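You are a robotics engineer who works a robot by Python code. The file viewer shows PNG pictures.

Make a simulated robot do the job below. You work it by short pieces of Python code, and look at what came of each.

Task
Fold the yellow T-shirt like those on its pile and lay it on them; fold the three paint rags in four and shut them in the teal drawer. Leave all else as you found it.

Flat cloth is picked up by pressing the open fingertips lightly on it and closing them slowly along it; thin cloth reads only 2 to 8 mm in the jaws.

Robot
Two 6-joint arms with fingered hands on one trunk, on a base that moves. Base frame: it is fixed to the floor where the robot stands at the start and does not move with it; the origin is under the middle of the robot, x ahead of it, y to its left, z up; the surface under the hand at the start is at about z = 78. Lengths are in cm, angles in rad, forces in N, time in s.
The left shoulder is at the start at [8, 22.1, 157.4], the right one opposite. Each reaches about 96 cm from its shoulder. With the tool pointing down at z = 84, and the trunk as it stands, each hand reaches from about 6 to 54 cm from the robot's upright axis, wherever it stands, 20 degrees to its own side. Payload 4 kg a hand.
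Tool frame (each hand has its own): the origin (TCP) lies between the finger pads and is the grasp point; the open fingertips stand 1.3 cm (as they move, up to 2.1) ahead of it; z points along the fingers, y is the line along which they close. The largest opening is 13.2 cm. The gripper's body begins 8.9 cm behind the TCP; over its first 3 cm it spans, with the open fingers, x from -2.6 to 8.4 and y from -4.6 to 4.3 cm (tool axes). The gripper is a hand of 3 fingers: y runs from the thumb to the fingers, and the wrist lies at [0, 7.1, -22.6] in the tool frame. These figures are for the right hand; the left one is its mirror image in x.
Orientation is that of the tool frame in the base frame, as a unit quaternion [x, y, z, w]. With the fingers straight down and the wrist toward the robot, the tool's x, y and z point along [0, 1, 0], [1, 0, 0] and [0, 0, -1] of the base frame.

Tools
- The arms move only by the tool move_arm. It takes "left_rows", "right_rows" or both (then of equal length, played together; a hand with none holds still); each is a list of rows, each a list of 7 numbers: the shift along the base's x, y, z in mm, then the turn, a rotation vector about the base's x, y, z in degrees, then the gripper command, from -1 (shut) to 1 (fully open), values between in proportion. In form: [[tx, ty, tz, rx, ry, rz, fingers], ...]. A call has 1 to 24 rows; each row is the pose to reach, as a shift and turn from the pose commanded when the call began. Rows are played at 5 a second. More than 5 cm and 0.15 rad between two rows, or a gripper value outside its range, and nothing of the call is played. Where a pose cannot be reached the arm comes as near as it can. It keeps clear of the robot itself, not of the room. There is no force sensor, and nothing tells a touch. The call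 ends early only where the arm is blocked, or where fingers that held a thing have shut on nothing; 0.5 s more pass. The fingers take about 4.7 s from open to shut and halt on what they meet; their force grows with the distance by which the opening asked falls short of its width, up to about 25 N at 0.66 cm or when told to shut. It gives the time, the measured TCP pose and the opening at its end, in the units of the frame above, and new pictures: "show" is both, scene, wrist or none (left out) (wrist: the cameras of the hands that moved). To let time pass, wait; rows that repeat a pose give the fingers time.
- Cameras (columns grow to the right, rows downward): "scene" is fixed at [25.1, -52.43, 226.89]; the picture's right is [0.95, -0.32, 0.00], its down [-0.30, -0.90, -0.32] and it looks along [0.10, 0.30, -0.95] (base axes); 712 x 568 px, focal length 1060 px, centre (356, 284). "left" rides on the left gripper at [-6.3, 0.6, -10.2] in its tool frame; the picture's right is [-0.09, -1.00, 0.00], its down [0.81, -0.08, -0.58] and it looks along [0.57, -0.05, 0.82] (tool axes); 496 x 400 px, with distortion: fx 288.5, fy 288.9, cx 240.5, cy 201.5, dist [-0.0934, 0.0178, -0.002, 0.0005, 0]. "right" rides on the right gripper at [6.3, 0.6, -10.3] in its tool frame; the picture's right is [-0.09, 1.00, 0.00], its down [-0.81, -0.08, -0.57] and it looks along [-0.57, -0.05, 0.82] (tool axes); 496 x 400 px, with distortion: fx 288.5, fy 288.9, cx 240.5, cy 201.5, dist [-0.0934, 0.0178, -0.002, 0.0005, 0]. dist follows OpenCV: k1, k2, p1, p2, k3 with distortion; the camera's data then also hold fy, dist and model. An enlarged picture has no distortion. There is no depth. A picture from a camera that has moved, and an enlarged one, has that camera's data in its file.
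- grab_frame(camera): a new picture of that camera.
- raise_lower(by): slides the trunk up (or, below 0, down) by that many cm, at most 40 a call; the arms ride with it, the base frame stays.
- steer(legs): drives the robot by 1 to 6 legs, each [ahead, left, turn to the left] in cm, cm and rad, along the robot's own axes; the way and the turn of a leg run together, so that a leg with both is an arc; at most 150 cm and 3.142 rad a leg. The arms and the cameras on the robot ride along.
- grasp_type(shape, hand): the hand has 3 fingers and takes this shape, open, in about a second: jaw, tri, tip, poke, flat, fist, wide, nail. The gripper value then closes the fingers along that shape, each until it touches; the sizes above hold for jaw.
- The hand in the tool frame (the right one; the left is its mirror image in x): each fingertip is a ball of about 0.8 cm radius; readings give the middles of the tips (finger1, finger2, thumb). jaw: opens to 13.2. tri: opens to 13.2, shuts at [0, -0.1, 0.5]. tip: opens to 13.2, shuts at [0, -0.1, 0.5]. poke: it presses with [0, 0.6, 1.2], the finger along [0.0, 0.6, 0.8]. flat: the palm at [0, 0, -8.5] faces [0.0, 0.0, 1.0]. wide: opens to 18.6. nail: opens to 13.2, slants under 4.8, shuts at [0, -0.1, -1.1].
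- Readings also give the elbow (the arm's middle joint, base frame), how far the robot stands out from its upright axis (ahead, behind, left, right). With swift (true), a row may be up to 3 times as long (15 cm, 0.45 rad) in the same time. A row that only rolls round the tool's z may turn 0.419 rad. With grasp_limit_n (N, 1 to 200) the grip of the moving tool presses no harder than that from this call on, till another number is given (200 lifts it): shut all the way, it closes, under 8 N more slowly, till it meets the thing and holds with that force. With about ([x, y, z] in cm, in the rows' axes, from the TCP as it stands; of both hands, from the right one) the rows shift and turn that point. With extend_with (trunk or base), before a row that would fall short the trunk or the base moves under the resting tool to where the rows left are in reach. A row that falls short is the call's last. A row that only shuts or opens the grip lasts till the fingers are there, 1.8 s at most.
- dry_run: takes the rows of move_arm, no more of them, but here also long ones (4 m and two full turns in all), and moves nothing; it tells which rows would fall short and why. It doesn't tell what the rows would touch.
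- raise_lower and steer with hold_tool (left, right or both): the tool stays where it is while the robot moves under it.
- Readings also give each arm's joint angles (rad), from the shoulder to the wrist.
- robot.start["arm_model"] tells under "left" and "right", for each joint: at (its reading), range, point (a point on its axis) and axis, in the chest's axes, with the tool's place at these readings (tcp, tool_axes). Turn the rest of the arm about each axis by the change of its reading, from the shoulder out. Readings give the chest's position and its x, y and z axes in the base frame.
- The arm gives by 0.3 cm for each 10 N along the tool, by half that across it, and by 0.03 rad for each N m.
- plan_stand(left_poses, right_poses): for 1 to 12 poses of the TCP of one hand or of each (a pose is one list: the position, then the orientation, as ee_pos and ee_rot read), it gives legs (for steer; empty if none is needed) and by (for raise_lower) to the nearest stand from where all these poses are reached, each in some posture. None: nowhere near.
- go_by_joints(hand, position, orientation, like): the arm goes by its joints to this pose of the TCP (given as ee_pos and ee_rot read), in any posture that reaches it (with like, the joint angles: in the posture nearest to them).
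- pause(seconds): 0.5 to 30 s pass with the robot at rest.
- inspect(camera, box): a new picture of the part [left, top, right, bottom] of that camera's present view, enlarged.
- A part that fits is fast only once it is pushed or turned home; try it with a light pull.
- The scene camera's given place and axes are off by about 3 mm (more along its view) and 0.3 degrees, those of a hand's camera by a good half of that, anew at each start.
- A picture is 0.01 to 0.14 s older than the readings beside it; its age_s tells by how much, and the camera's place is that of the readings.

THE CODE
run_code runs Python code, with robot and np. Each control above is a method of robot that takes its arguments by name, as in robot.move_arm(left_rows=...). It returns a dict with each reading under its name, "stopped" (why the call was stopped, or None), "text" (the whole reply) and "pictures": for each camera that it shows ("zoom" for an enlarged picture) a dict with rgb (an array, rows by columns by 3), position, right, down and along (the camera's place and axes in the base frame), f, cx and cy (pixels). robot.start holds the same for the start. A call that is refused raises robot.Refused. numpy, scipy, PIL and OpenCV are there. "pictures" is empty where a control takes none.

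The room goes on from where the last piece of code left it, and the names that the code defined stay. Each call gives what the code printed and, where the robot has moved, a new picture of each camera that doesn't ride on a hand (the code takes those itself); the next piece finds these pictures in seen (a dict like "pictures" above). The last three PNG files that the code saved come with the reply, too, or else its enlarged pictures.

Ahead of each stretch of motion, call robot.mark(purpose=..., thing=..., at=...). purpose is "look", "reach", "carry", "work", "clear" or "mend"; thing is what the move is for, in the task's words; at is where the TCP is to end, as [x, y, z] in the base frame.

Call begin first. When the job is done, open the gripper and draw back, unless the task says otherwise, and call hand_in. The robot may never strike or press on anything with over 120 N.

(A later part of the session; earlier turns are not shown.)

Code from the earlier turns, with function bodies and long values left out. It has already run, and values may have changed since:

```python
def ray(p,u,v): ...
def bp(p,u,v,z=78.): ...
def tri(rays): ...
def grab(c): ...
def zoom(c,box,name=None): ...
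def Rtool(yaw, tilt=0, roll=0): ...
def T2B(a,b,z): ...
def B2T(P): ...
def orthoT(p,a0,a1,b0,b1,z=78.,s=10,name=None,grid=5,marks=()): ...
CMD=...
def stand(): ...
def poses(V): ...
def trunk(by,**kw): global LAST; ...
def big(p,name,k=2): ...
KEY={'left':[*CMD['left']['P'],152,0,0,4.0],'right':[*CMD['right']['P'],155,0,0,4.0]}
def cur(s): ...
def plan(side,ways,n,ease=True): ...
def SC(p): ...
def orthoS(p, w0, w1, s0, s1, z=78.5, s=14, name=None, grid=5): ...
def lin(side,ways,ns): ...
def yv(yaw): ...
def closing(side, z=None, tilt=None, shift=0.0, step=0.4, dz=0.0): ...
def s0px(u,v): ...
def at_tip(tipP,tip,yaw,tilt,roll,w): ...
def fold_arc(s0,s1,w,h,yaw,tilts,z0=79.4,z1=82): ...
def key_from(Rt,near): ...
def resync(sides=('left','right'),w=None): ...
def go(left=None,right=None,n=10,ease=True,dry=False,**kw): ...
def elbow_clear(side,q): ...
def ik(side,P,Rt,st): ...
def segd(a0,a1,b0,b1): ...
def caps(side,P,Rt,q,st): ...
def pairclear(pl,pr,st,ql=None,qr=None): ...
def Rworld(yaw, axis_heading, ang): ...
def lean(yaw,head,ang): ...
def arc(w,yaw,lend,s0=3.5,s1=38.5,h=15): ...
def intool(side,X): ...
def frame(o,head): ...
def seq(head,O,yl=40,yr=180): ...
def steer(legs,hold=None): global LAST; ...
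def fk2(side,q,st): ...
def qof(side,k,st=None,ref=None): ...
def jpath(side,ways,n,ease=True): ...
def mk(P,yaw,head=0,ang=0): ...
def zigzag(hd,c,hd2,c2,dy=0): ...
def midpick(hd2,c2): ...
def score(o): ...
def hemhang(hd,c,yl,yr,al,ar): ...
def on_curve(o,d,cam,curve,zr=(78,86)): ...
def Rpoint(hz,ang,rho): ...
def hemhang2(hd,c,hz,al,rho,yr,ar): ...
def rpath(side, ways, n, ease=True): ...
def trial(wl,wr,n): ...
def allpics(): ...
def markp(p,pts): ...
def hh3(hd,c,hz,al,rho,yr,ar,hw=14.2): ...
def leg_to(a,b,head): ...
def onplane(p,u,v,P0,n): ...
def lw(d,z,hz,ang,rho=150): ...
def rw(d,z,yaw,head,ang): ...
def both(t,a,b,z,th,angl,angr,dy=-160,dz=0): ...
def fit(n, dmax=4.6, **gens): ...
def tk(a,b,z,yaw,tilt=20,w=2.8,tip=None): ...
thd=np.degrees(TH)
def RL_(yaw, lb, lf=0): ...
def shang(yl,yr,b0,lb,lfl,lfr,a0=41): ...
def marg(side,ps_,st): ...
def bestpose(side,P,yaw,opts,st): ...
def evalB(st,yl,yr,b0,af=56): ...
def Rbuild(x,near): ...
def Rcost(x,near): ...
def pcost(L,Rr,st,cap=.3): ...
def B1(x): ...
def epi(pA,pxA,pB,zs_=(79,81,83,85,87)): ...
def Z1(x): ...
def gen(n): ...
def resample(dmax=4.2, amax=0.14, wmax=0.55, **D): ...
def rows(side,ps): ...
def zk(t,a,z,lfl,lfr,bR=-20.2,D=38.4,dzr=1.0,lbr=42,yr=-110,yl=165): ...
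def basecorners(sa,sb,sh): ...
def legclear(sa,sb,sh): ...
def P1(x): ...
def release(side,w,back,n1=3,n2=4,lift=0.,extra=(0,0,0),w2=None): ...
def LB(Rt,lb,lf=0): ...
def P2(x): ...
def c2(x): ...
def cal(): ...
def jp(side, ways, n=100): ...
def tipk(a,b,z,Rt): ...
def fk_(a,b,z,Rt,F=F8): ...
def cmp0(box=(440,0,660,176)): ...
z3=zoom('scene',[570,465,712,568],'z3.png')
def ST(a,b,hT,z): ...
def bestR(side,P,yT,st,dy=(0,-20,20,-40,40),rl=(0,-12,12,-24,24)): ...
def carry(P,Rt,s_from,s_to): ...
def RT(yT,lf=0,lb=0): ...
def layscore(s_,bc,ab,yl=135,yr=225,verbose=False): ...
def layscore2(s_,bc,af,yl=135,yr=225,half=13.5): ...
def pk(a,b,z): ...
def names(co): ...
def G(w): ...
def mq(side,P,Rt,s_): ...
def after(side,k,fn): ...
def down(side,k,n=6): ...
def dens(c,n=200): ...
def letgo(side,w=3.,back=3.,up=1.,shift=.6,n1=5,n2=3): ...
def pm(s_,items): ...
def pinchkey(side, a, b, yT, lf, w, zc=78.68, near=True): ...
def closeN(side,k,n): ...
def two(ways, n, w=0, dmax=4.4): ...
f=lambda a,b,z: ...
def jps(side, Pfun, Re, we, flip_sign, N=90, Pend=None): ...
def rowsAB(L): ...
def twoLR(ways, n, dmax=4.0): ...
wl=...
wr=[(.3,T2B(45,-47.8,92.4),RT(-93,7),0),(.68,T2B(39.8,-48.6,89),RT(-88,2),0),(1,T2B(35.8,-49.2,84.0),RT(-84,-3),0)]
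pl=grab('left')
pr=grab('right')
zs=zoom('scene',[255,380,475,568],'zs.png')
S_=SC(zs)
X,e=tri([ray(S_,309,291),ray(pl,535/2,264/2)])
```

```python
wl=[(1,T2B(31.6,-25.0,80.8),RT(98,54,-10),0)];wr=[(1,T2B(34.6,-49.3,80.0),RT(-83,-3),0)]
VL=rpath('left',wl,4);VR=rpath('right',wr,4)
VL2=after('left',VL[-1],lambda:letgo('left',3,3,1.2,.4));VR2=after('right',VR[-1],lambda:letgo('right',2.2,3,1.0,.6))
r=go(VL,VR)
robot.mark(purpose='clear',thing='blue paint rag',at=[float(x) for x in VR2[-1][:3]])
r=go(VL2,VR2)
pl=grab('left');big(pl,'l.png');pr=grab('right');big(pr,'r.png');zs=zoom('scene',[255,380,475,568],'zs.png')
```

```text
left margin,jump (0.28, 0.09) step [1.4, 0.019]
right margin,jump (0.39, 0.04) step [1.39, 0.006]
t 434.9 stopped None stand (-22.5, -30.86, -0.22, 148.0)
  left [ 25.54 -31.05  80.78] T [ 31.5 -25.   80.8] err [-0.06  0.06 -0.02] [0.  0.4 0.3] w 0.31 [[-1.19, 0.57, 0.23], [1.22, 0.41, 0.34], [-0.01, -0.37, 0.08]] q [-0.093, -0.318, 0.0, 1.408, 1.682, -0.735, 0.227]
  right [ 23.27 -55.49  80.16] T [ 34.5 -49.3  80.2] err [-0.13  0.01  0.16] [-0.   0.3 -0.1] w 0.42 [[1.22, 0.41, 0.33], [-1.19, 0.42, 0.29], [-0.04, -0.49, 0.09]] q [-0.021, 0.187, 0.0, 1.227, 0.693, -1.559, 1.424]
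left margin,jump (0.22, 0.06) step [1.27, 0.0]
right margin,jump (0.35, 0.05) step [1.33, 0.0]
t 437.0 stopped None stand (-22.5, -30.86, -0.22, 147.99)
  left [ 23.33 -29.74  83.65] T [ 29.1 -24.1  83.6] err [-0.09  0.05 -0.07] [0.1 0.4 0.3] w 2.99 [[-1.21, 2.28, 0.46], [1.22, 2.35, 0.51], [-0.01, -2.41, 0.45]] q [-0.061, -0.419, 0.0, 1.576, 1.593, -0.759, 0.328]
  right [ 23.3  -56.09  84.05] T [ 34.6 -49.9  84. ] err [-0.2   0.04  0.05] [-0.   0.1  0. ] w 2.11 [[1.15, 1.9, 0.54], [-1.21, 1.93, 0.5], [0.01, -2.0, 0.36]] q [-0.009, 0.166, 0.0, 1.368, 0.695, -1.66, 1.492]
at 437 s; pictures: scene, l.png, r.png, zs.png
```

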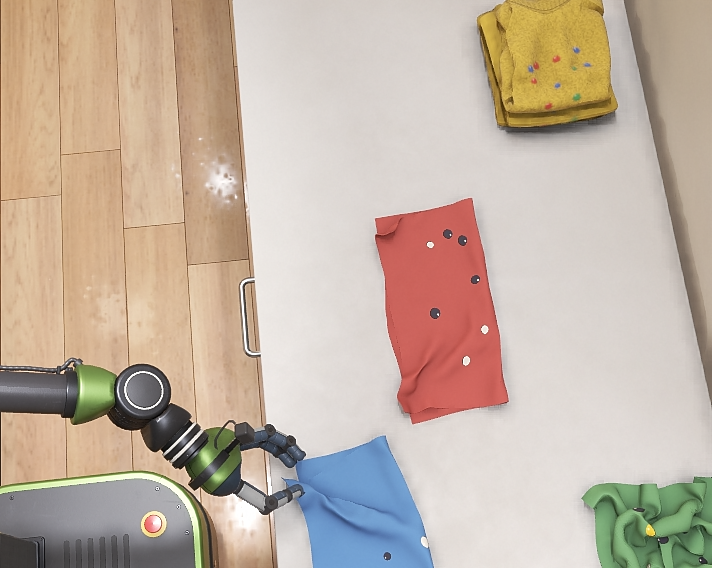

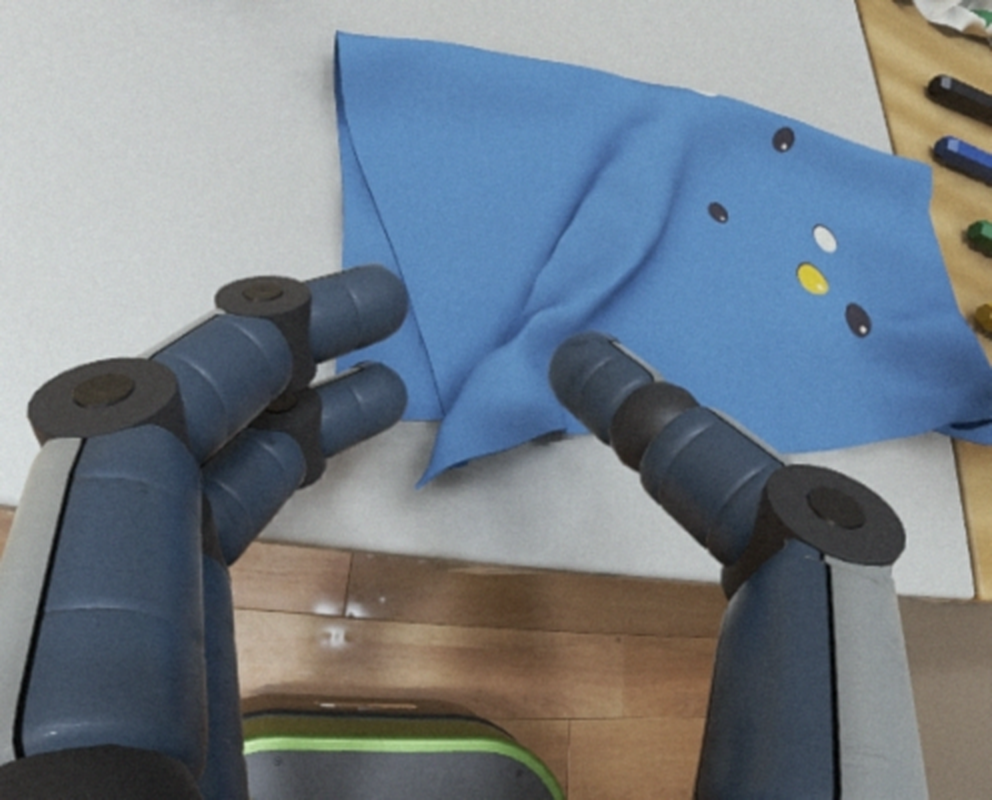

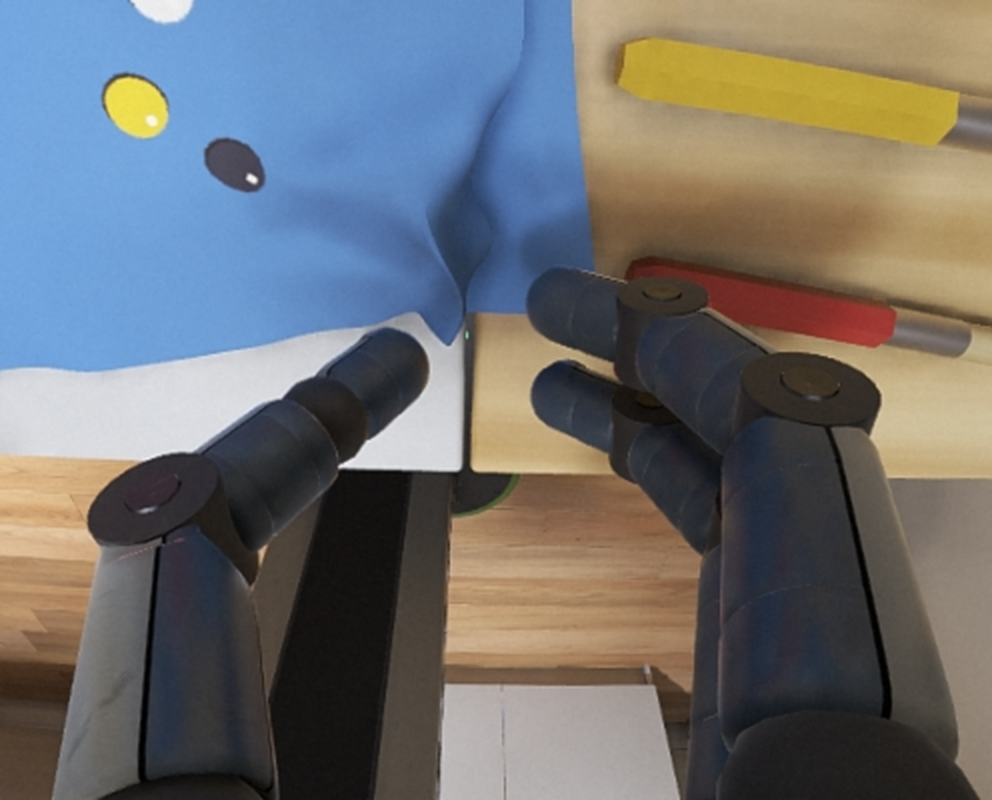

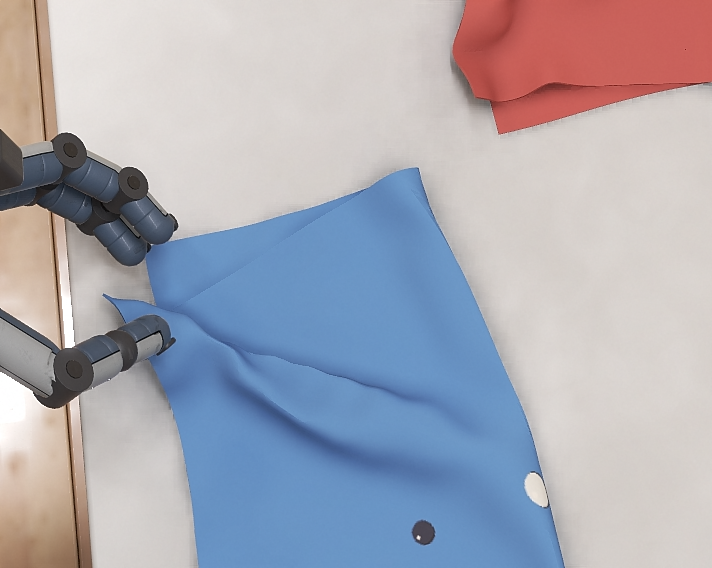

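```python
green=[(70,-33.5,-46,79.2,(5,)),(69,-32,-46,88,(10,20)),(62,-24,-46,111,(20,35))]
res=[]
for a in(-5,-2,2,6):
    for b in(-35,-27,-20,-14):
        for h in(0,-10,-20):
            if legclear(a,b,h+thd)[0]<3:continue
            for z in(132,138,144,148):
                m=pm(ST(a,b,h,z),green);res.append((min(m),a,b,h,z,m))
res.sort(key=lambda x:-x[0]);[print('  ',x) for x in res[:14]]
lane=[(20,45,21,104,(0,15,30)),(20,45,21,95,(0,15)),(50,45,21,93,(10,25)),(32,45,21,80,(0,))]
res=[]
for a in(-20,-16,-12):
    for b in(10,18,26,33):
        for h in(0,10,20):
            for z in(138,144,148,154):
                m=pm(ST(a,b,h,z),lane);res.append((min(m),a,b,h,z,m))
res.sort(key=lambda x:-x[0]);[print('  ',x) for x in res[:20]];
```

```text
(0.22, -2, -27, -10, 132, [0.22, 0.59, 0.27])
   (0.14, -5, -35, 0, 132, [0.14, 0.65, 0.31])
   (0.13, 2, -14, -10, 132, [0.44, 0.41, 0.13])
   (0.13, 6, -14, -20, 132, [0.45, 0.42, 0.13])
   (0.1, -2, -20, -10, 132, [0.1, 0.53, 0.22])
   (0.1, 2, -20, -20, 132, [0.1, 0.53, 0.17])
   (0.02, 6, -14, 0, 132, [0.33, 0.29, 0.02])
   (-0.01, 6, -14, -20, 138, [-0.01, 0.53, 0.22])
   (-0.02, 2, -14, -10, 138, [-0.02, 0.53, 0.22])
   (-9, -5, -35, 0, 138, [-9, 0.78, 0.43])
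   (-9, -5, -35, 0, 144, [-9, 0.57, 0.56])
   (-9, -5, -35, 0, 148, [-9, 0.37, 0.65])
   (-9, -5, -35, -10, 132, [-9, 0.68, 0.24])
   (-9, -5, -35, -10, 138, [-9, 0.6, 0.37])
   (0.32, -20, 26, 10, 154, [0.32, 0.35, 0.5, 0.46])
   (0.31, -20, 33, 0, 154, [0.31, 0.38, 0.74, 0.67])
   (0.29, -16, 33, 0, 154, [0.29, 0.32, 0.92, 0.75])
   (0.28, -16, 26, 10, 154, [0.28, 0.34, 0.74, 0.67])
   (0.27, -16, 18, 20, 154, [0.27, 0.32, 0.43, 0.38])
   (0.26, -20, 18, 10, 154, [0.26, 0.31, 0.43, 0.38])
   (0.24, -20, 18, 20, 148, [0.24, 0.35, 0.43, 0.52])
   (0.24, -20, 26, 0, 154, [0.24, 0.31, 0.69, 0.62])
   (0.22, -20, 10, 20, 148, [0.22, 0.22, 0.23, 0.35])
   (0.22, -20, 33, 10, 154, [0.22, 0.26, 0.5, 0.45])
   (0.22, -12, 18, 20, 154, [0.22, 0.28, 0.69, 0.56])
   (0.22, -12, 26, 10, 154, [0.22, 0.27, 0.81, 0.61])
   (0.22, -12, 33, 0, 154, [0.22, 0.32, 0.83, 0.68])
   (0.2, -20, 18, 10, 148, [0.2, 0.32, 0.71, 0.58])
   (0.2, -20, 33, 0, 148, [0.2, 0.37, 0.89, 0.73])
   (0.19, -20, 26, 10, 148, [0.19, 0.35, 0.76, 0.68])
   (0.19, -16, 18, 10, 154, [0.19, 0.24, 0.69, 0.61])
   (0.18, -16, 26, 0, 154, [0.18, 0.24, 0.88, 0.75])
   (0.17, -20, 18, 0, 154, [0.17, 0.23, 0.56, 0.48])
   (0.17, -16, 33, 10, 154, [0.18, 0.17, 0.74, 0.67])
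at 437 s; pictures: none, as the robot has not moved
```

```python
st=stand();s3=ST(-2.5,-28,-10,134)
PL,RLt=carry(T2B(69,-31,89),RT(100,18),s3,st);PR,RRt=carry(T2B(68,-46,89),RT(-105,18),s3,st)
print(B2T(PL).round(1),B2T(PR).round(1),legclear(-2.5,-28,-10+thd),legclear(-9,-31.5,-5+thd))
V=fit(8,left=lambda n:rpath('left',[(1,PL,RLt,2.4)],n),right=lambda n:rpath('right',[(.3,T2B(38,-47,91),RT(-88,2),2.2),(1,PR,RRt,2.4)],n));print(len(V['left']),pairclear(poses(V['left']),poses(V['right']),st))
robot.mark(purpose='reach',thing='green paint rag (two near corners)',at=[float(x) for x in T2B(68,-46,79.5)])
r=go(V['left'],V['right']);r=steer([leg_to(-2.5,-28,-10+thd)]);cal();r=trunk(-14);cal()
pl=grab('left');big(pl,'l.png');pr=grab('right');big(pr,'r.png')
```

```text
[ 55.5 -26.  103. ] [ 57.  -40.9 103. ] (np.float64(3.83595184254402), np.float64(0.7522067522244917)) (np.float64(8.71011784198329), np.float64(-7.099692064890736))
11 ((3.8, 10, 'f2', 'f2'), 0.23, 0.35)
left margin,jump (0.23, 0.29) step [3.63, 0.076]
right margin,jump (0.35, 0.09) step [4.2, 0.049]
t 440.1 stopped None stand (-22.5, -30.86, -0.22, 147.99)
  left [ 48.71 -37.05 103.04] T [ 55.4 -25.9 103. ] err [-0.08  0.06  0.05] [0.3 0.2 0.3] w 2.24 [[-1.2, 2.04, 0.65], [1.22, 2.02, 0.62], [0.01, -2.13, 0.38]] q [-0.138, 0.464, 0.0, 1.457, 0.534, -1.318, 1.974]
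  right [ 46.96 -52.05 103.1 ] T [ 56.9 -41.  103.1] err [-0.15 -0.    0.11] [-0.2  0.4  0.2] w 2.27 [[1.18, 1.99, 0.54], [-1.17, 1.98, 0.59], [0.0, -2.15, 0.38]] q [-0.145, 0.564, 0.0, 1.29, 0.695, -1.403, 1.731]
t 442.4 stopped None stand (-8.47, -26.77, -0.384, 147.99)
  left [ 60.65 -44.65 103.  ] T [ 68.7 -30.8 103. ] err [-0.19 -0.08  0.01] [0.1 0.3 0.1] w 2.24 [[-1.2, 2.04, 0.65], [1.22, 2.02, 0.62], [0.01, -2.13, 0.38]] q [-0.136, 0.464, 0.0, 1.454, 0.541, -1.316, 1.972]
  right [ 56.46 -59.16 103.11] T [ 67.7 -45.9 103.1] err [-0.29 -0.12  0.12] [-0.2  0.3  0.2] w 2.27 [[1.18, 1.99, 0.54], [-1.17, 1.98, 0.59], [0.0, -2.15, 0.38]] q [-0.145, 0.564, 0.0, 1.292, 0.695, -1.403, 1.73]
t 444.5 stopped None stand (-8.47, -26.78, -0.384, 134.05)
  left [ 60.78 -44.69  89.05] T [ 68.9 -30.8  89. ] err [ 0.13 -0.04  0.05] [0.1 0.3 0.1] w 2.24 [[-1.2, 2.04, 0.65], [1.22, 2.02, 0.62], [0.01, -2.13, 0.38]] q [-0.136, 0.466, 0.0, 1.454, 0.539, -1.318, 1.974]
  right [ 56.61 -59.19  89.11] T [ 67.8 -45.9  89.1] err [ 0.15 -0.03  0.  ] [-0.2  0.4  0.2] w 2.27 [[1.18, 1.99, 0.54], [-1.17, 1.98, 0.59], [0.0, -2.15, 0.38]] q [-0.145, 0.565, 0.0, 1.29, 0.695, -1.401, 1.73]
at 445 s; pictures: scene, l.png, r.png
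```

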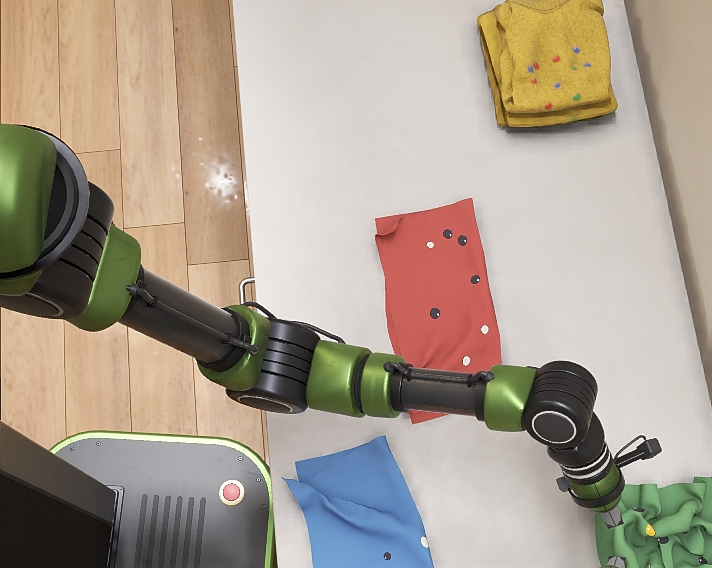

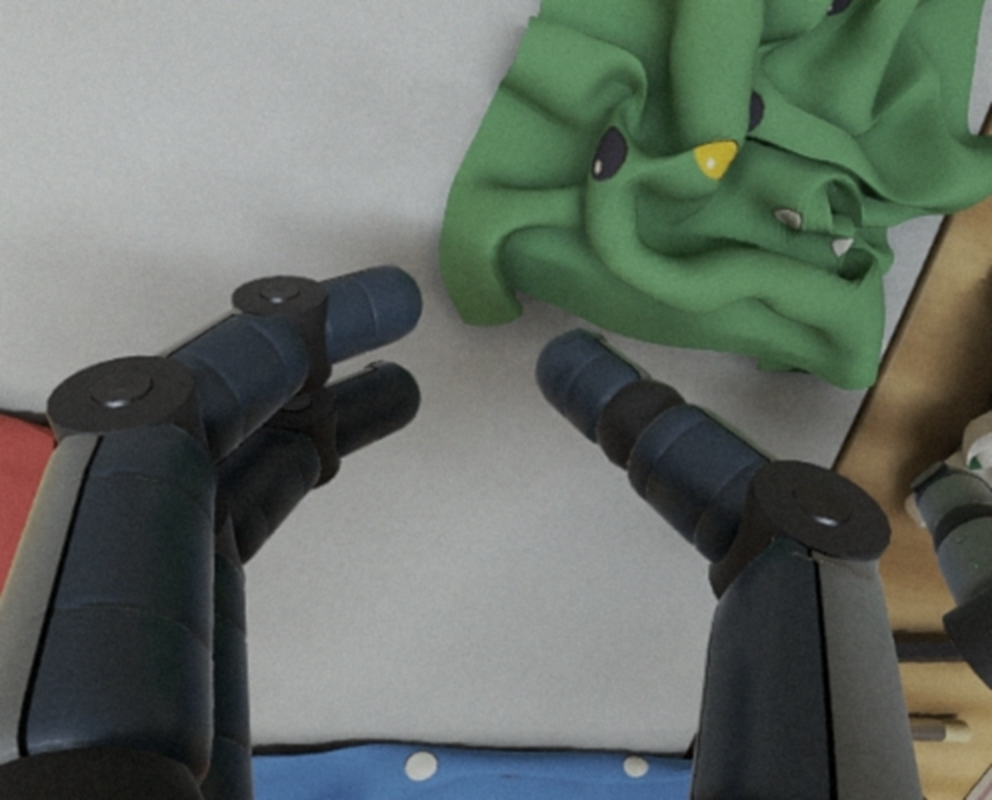

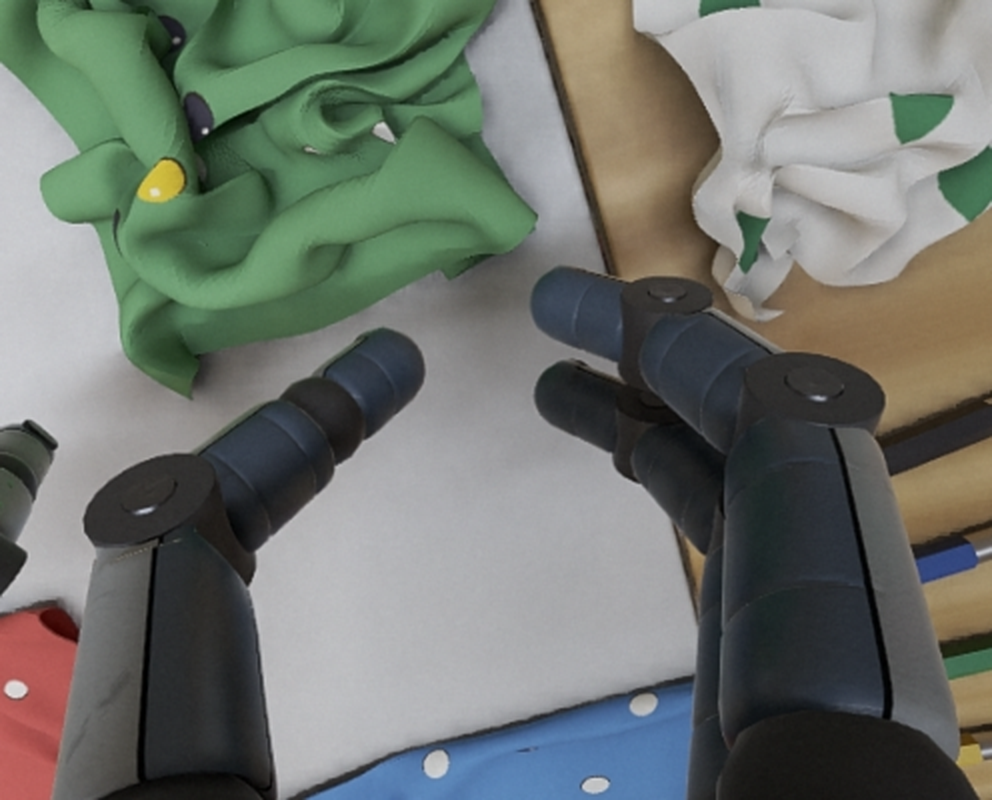

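```python
zl=zoom('left',[205,80,305,175],'zl.png');zr=zoom('right',[180,45,290,155],'zr.png');zl2=zoom('left',[360,120,460,205],'zl2.png')
```

```text
at 445 s; pictures: zl.png, zr.png, zl2.png
```

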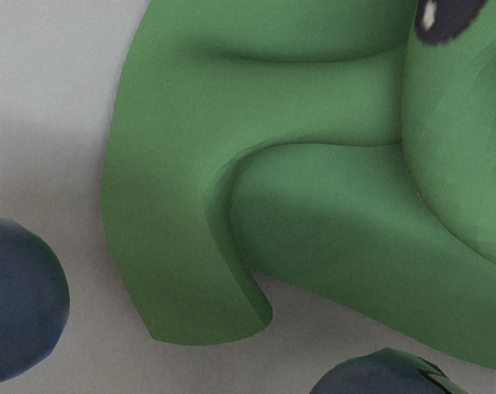

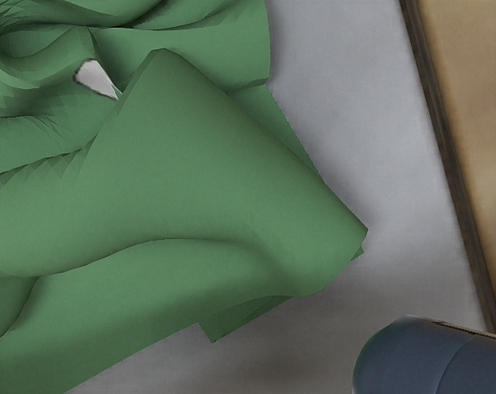

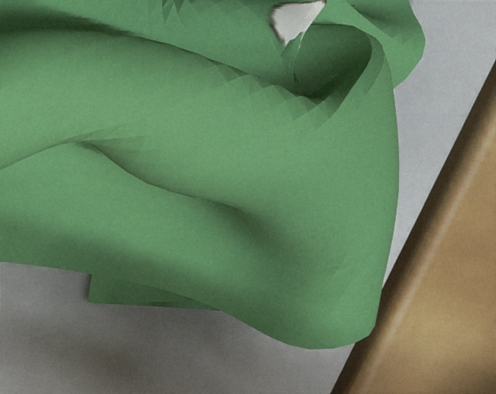

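```python
zr2=zoom('right',[40,125,130,210],'zr.png');S3=SC(z3)
for nm,rs in[('tip',[(zl,152,340),(pr,191/2,398/2),(S3,57,220)]),('curl',[(zl,272,318),(S3,122,272)]),('Z outer',[(zr,368,230),(zl2,376,325)]),('Z inner',[(zr,212,342),(zl2,88,302)]),('ridge end',[(zl,207,205),(S3,175,203)])]:
    X,e=tri([ray(*q) for q in rs]);print(nm,B2T(X).round(1),np.round(e,2))
for px in[(90,180),(125,152),(200,140),(300,150)]:print(px);epi(S3,px,zl,(78.5,79.5,80.5,81.5))
```

```text
tip [ 68.2 -31.3  78.6] [0.17 0.13 0.22]
curl [ 69.3 -33.   80.8] [0.12 0.12]
Z outer [ 70.3 -47.9  80.3] [0. 0.]
Z inner [ 69.2 -43.9  78.2] [0.02 0.02]
ridge end [ 70.9 -31.4  81.5] [0.16 0.16]
(90, 180)
   z 78.5 [ 69.5 -30.3  78.5] [125. 250.]
   z 79.5 [ 69.3 -30.4  79.5] [130. 270.]
   z 80.5 [ 69.1 -30.5  80.5] [134. 292.]
   z 81.5 [ 68.8 -30.6  81.5] [140. 315.]
(125, 152)
   z 78.5 [ 70.6 -29.7  78.5] [106. 181.]
   z 79.5 [ 70.4 -29.8  79.5] [109. 199.]
   z 80.5 [ 70.1 -29.9  80.5] [113. 219.]
   z 81.5 [ 69.9 -30.   81.5] [118. 240.]
(200, 140)
   z 78.5 [ 72.7 -29.6  78.5] [129.  60.]
   z 79.5 [ 72.5 -29.7  79.5] [134.  74.]
   z 80.5 [ 72.2 -29.8  80.5] [139.  90.]
   z 81.5 [ 72.  -29.9  81.5] [145. 106.]
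(300, 150)
   z 78.5 [ 75.4 -30.2  78.5] [201. -92.]
   z 79.5 [ 75.2 -30.3  79.5] [208. -84.]
   z 80.5 [ 74.9 -30.4  80.5] [216. -74.]
   z 81.5 [ 74.6 -30.5  81.5] [225. -63.]
at 445 s; pictures: zr.png
```

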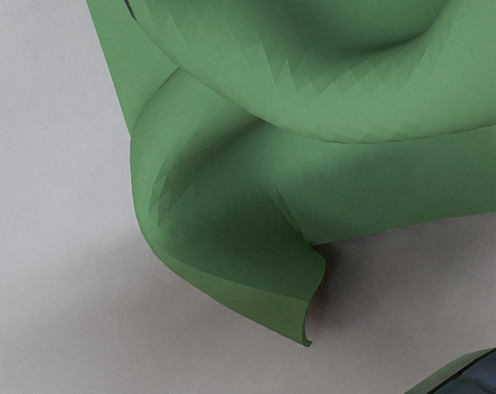

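```python
st=stand();Rt=LB(Rtool(115+thd,0,0),0,12);P=T2B(69.75,-31.9,79.9)-Rt@[0,0,.5]
kl=[*P,*key_from(Rt,cur('left')[3:6]),3.0];print(mq('left',P,Rt,st))
k1=np.array(kl);k1[2]+=3.2
VL=plan('left',[(.6,k1),(1,kl)],7);VL=np.vstack([VL,closeN('left',kl,7)])
r=go(VL)
pl=grab('left');big(pl,'l.png');pr=grab('right');big(pr,'r.png')
```

```text
(0.83, [-0.2, 0.5, 0.0, 1.1, 0.5, -1.0, 2.1])
left margin,jump (0.72, 0.09) step [1.79, 0.107]
t 449.2 stopped None stand (-8.47, -26.78, -0.384, 134.07)
  left [ 61.2  -45.84  80.26] T [ 69.5 -31.9  80.3] err [-0.13  0.06 -0.13] [-0.   0.4  0.2] w 1.03 [[-1.27, 0.71, 0.26], [1.22, 0.72, 0.35], [-0.1, -0.54, -0.08]] q [-0.155, 0.489, 0.0, 1.169, 0.511, -1.014, 2.142]
  right [ 56.57 -59.17  89.03] T [ 67.8 -45.9  89. ] err [-0.04  0.02 -0.08] [-0.1  0.4  0.2] w 2.27 [[1.18, 1.99, 0.54], [-1.17, 1.98, 0.59], [0.0, -2.15, 0.38]] q [-0.145, 0.564, 0.0, 1.286, 0.695, -1.4, 1.728]
at 449 s; pictures: scene, l.png, r.png
```

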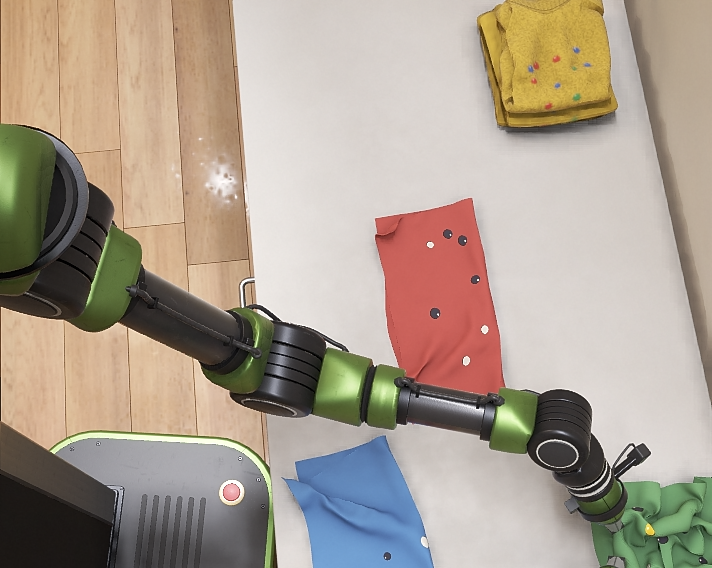

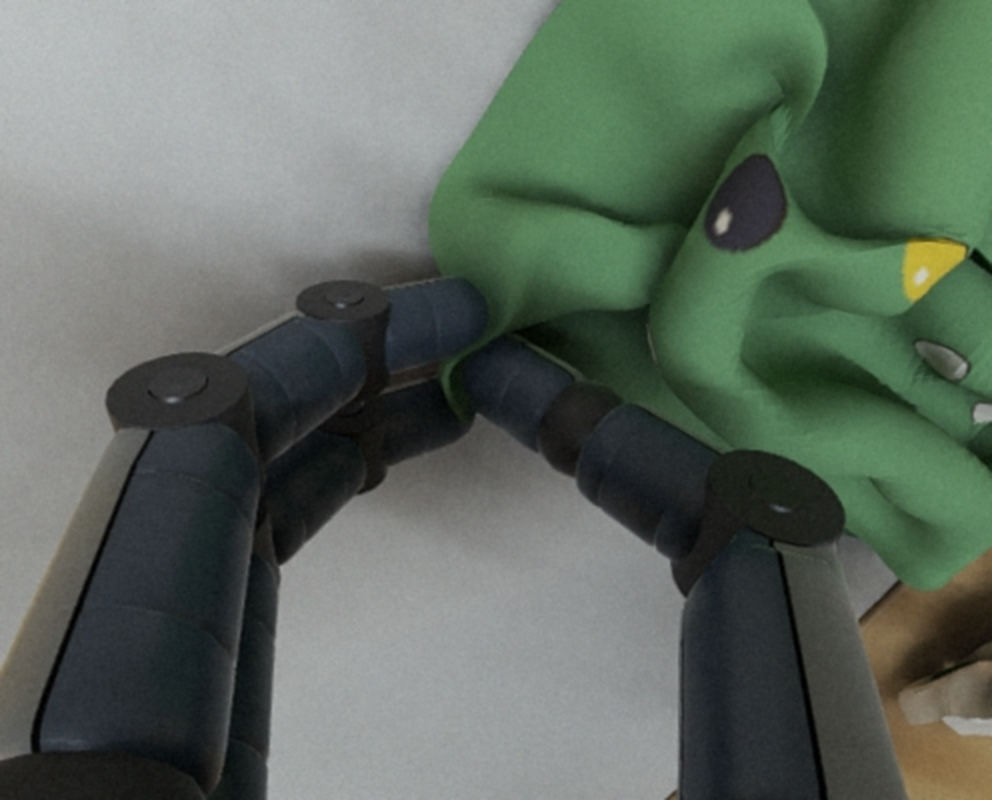

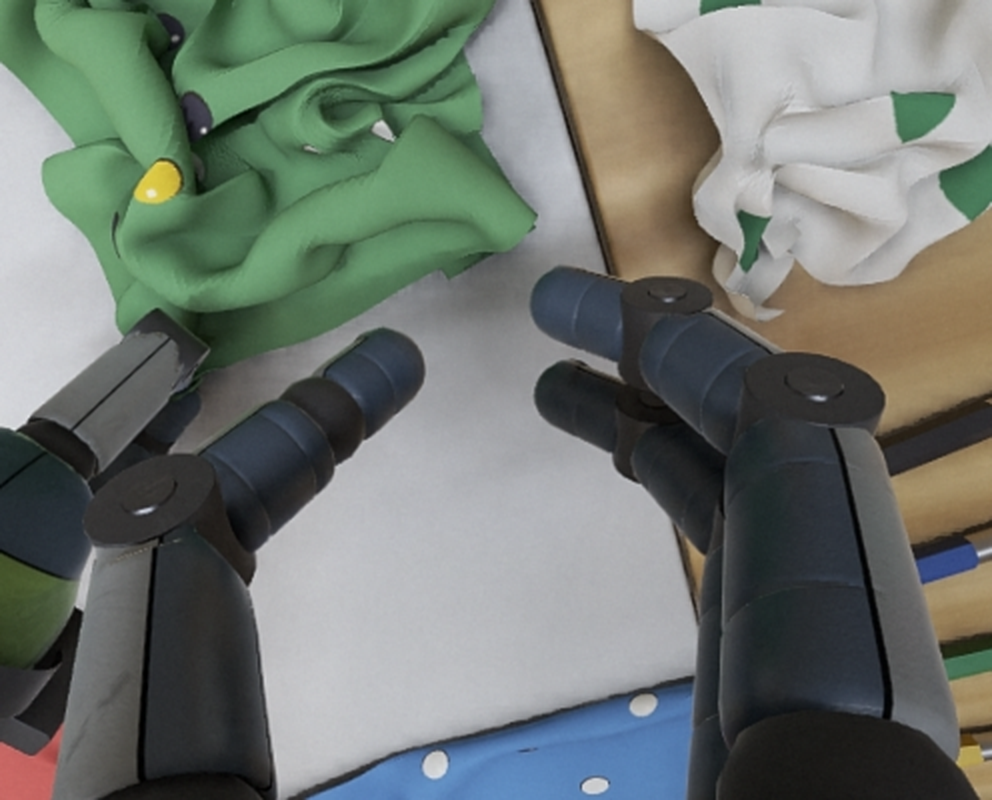

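```python
import inspect as _insp
print(CMD)
print(stand())
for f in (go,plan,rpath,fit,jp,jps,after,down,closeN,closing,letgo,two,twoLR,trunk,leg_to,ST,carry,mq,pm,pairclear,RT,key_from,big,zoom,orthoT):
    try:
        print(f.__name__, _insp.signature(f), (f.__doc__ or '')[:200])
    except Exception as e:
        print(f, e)
ps=grab('scene'); pl=grab('left'); pr=grab('right')
big(ps,'s.png'); big(pl,'l.png'); big(pr,'r.png')
```

```text
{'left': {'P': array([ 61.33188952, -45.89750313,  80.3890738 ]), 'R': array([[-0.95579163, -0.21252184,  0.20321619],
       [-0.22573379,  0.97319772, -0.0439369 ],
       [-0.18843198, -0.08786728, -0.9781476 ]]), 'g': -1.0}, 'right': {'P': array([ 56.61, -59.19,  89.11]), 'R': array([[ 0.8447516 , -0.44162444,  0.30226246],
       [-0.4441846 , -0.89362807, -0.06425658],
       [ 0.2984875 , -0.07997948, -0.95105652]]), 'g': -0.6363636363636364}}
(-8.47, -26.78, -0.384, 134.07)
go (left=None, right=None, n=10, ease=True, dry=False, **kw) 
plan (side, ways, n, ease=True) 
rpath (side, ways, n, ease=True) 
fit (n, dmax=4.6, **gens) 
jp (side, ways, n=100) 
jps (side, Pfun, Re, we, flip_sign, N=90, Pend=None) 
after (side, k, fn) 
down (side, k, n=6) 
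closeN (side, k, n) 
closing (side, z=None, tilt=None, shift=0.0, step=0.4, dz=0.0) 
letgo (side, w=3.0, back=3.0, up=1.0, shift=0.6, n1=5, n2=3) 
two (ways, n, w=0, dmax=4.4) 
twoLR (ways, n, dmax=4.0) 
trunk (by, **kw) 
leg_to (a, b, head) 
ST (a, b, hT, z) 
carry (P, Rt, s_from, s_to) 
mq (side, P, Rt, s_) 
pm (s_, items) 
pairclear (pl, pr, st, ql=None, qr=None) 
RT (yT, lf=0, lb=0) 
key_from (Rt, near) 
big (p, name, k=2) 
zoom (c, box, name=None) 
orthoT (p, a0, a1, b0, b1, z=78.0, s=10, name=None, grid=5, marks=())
at 449 s; pictures: s.png, l.png, r.png
```

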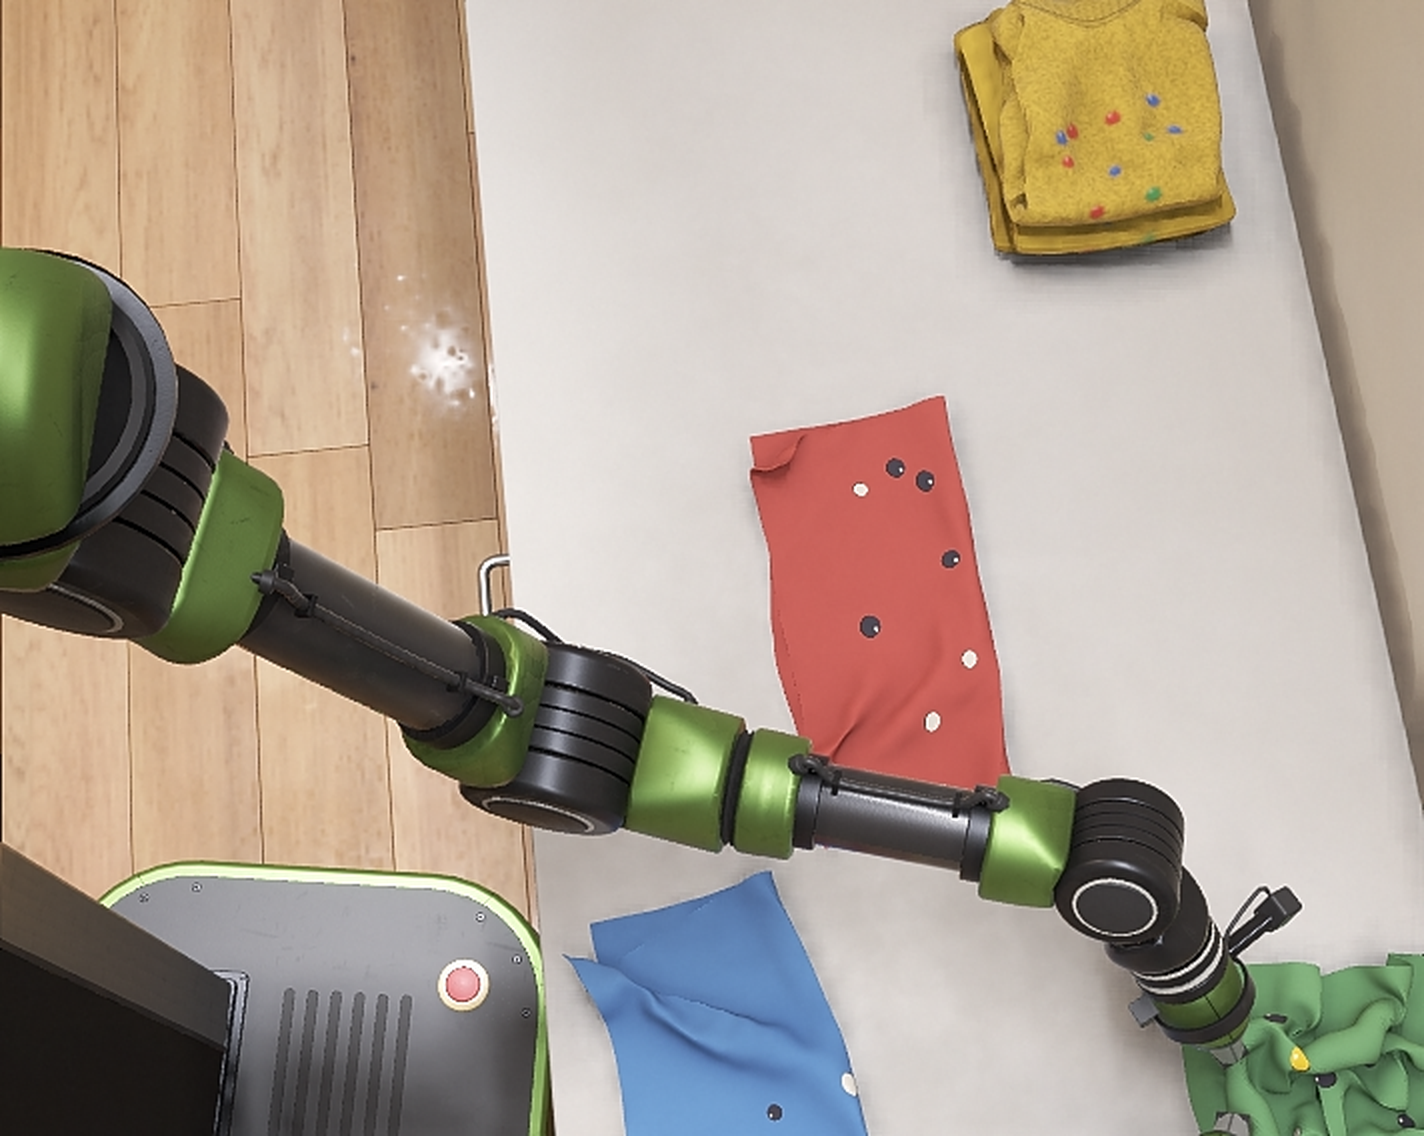

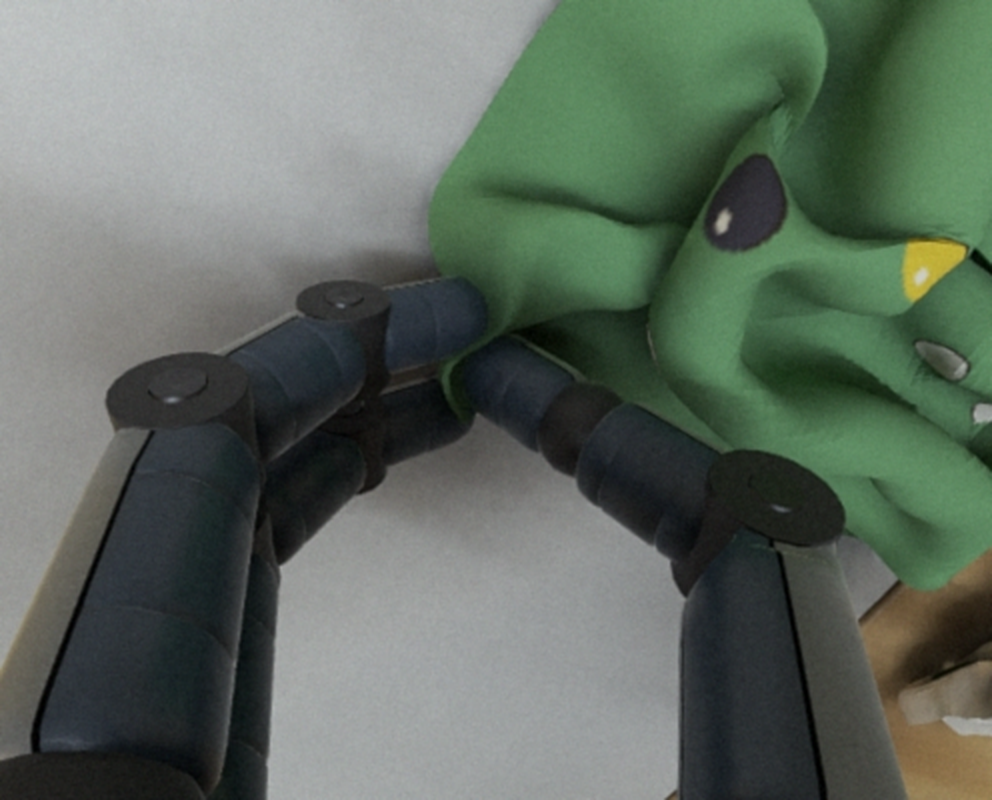

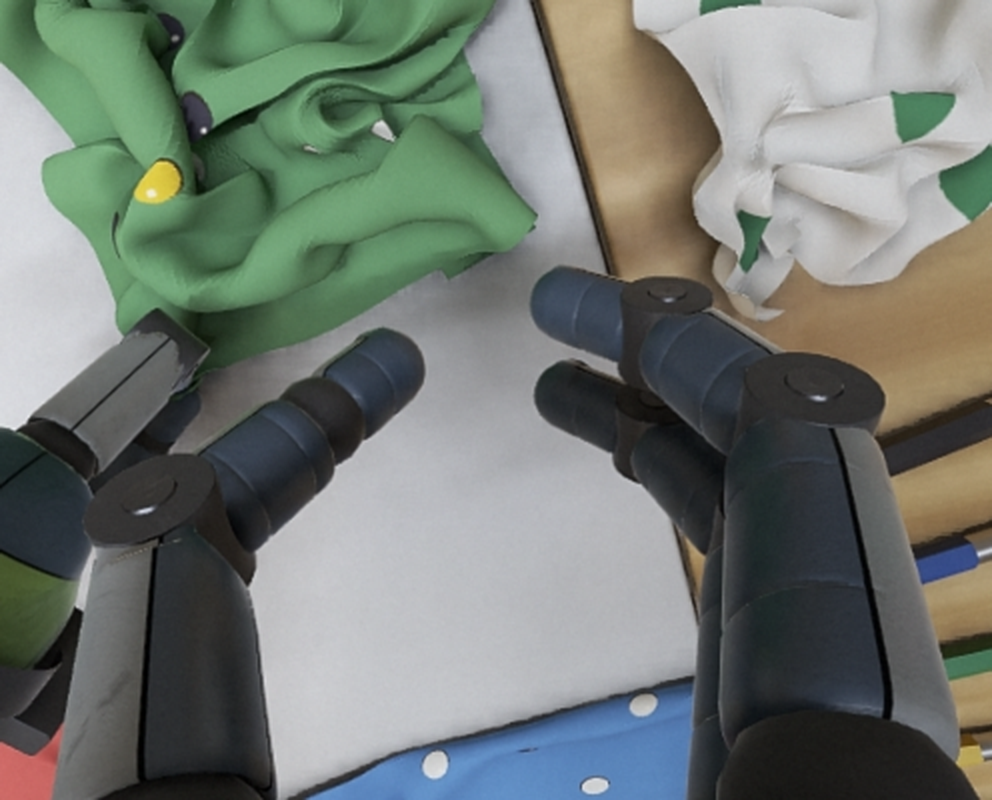

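```python
orthoT(pr,55,92,-60,-20,z=79.5,s=20,name='o1.png')
print(KEY)
V=fit(8,left=lambda n:rpath('left',[(.5,T2B(69,-29.5,92),RT(112,22),0),(1,T2B(68.5,-28,101),RT(110,35),0)],n))
go(V['left'],dry=True);print(len(V['left']))
```

```text
{'left': [np.float64(61.3318895239217), np.float64(-45.89750313261843), np.float64(80.3890738003669), np.float64(102.31856920056838), np.float64(-5.040924968781043), np.float64(-10.903978831740947), np.float64(0.0)], 'right': [np.float64(47.10901641830564), np.float64(-52.04572239212189), np.float64(102.99000000000002), np.float64(-116.29824483501874), np.float64(-4.587386439056026), np.float64(17.42437789771114), np.float64(2.4)]}
left margin,jump (0.71, 0.14) step [3.97, 0.077]
ok
8
at 449 s; pictures: scene, o1.png
```

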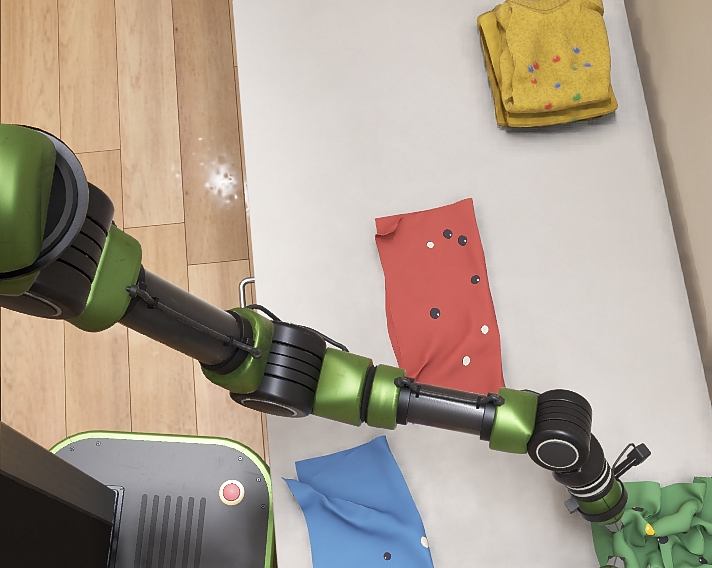

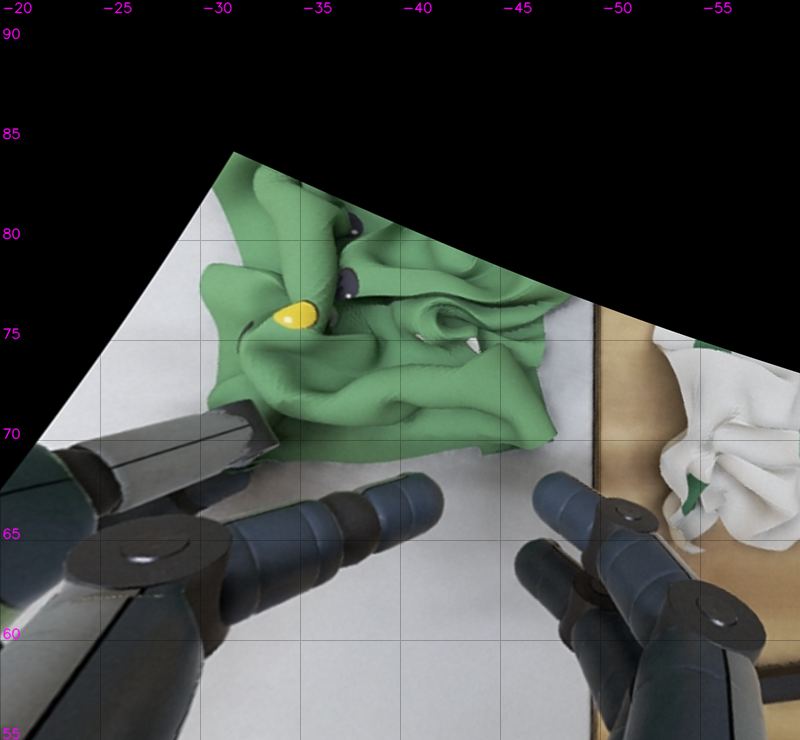

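```python
robot.mark(purpose='work',thing='green paint rag: lift its corner to open it out',at=list(map(float,T2B(68.5,-28,101))))
V=fit(10,left=lambda n:rpath('left',[(.5,T2B(69,-29.5,92),RT(112,22),0),(1,T2B(68.5,-28,101),RT(110,35),0)],n))
r=go(V['left'])
ps=grab('scene'); pl=grab('left'); pr=grab('right')
big(ps,'s.png'); big(pl,'l.png'); big(pr,'r.png')
```

```text
left margin,jump (0.71, 0.12) step [3.07, 0.057]
t 451.6 stopped None stand (-8.47, -26.78, -0.384, 134.07)
  left [ 60.94 -41.74 100.92] T [ 68.4 -27.9 100.9] err [-0.1   0.1  -0.08] [-0.1  0.6  0. ] w 1.03 [[-1.27, 0.71, 0.26], [1.22, 0.72, 0.35], [-0.1, -0.54, -0.08]] q [-0.127, 0.36, 0.0, 1.873, 0.429, -1.269, 2.087]
  right [ 56.58 -59.17  89.03] T [ 67.8 -45.9  89. ] err [-0.03  0.02 -0.08] [-0.1  0.4  0.2] w 2.27 [[1.18, 1.99, 0.54], [-1.17, 1.98, 0.59], [0.0, -2.15, 0.38]] q [-0.145, 0.565, 0.0, 1.285, 0.695, -1.4, 1.728]
at 452 s; pictures: scene, s.png, l.png, r.png
```

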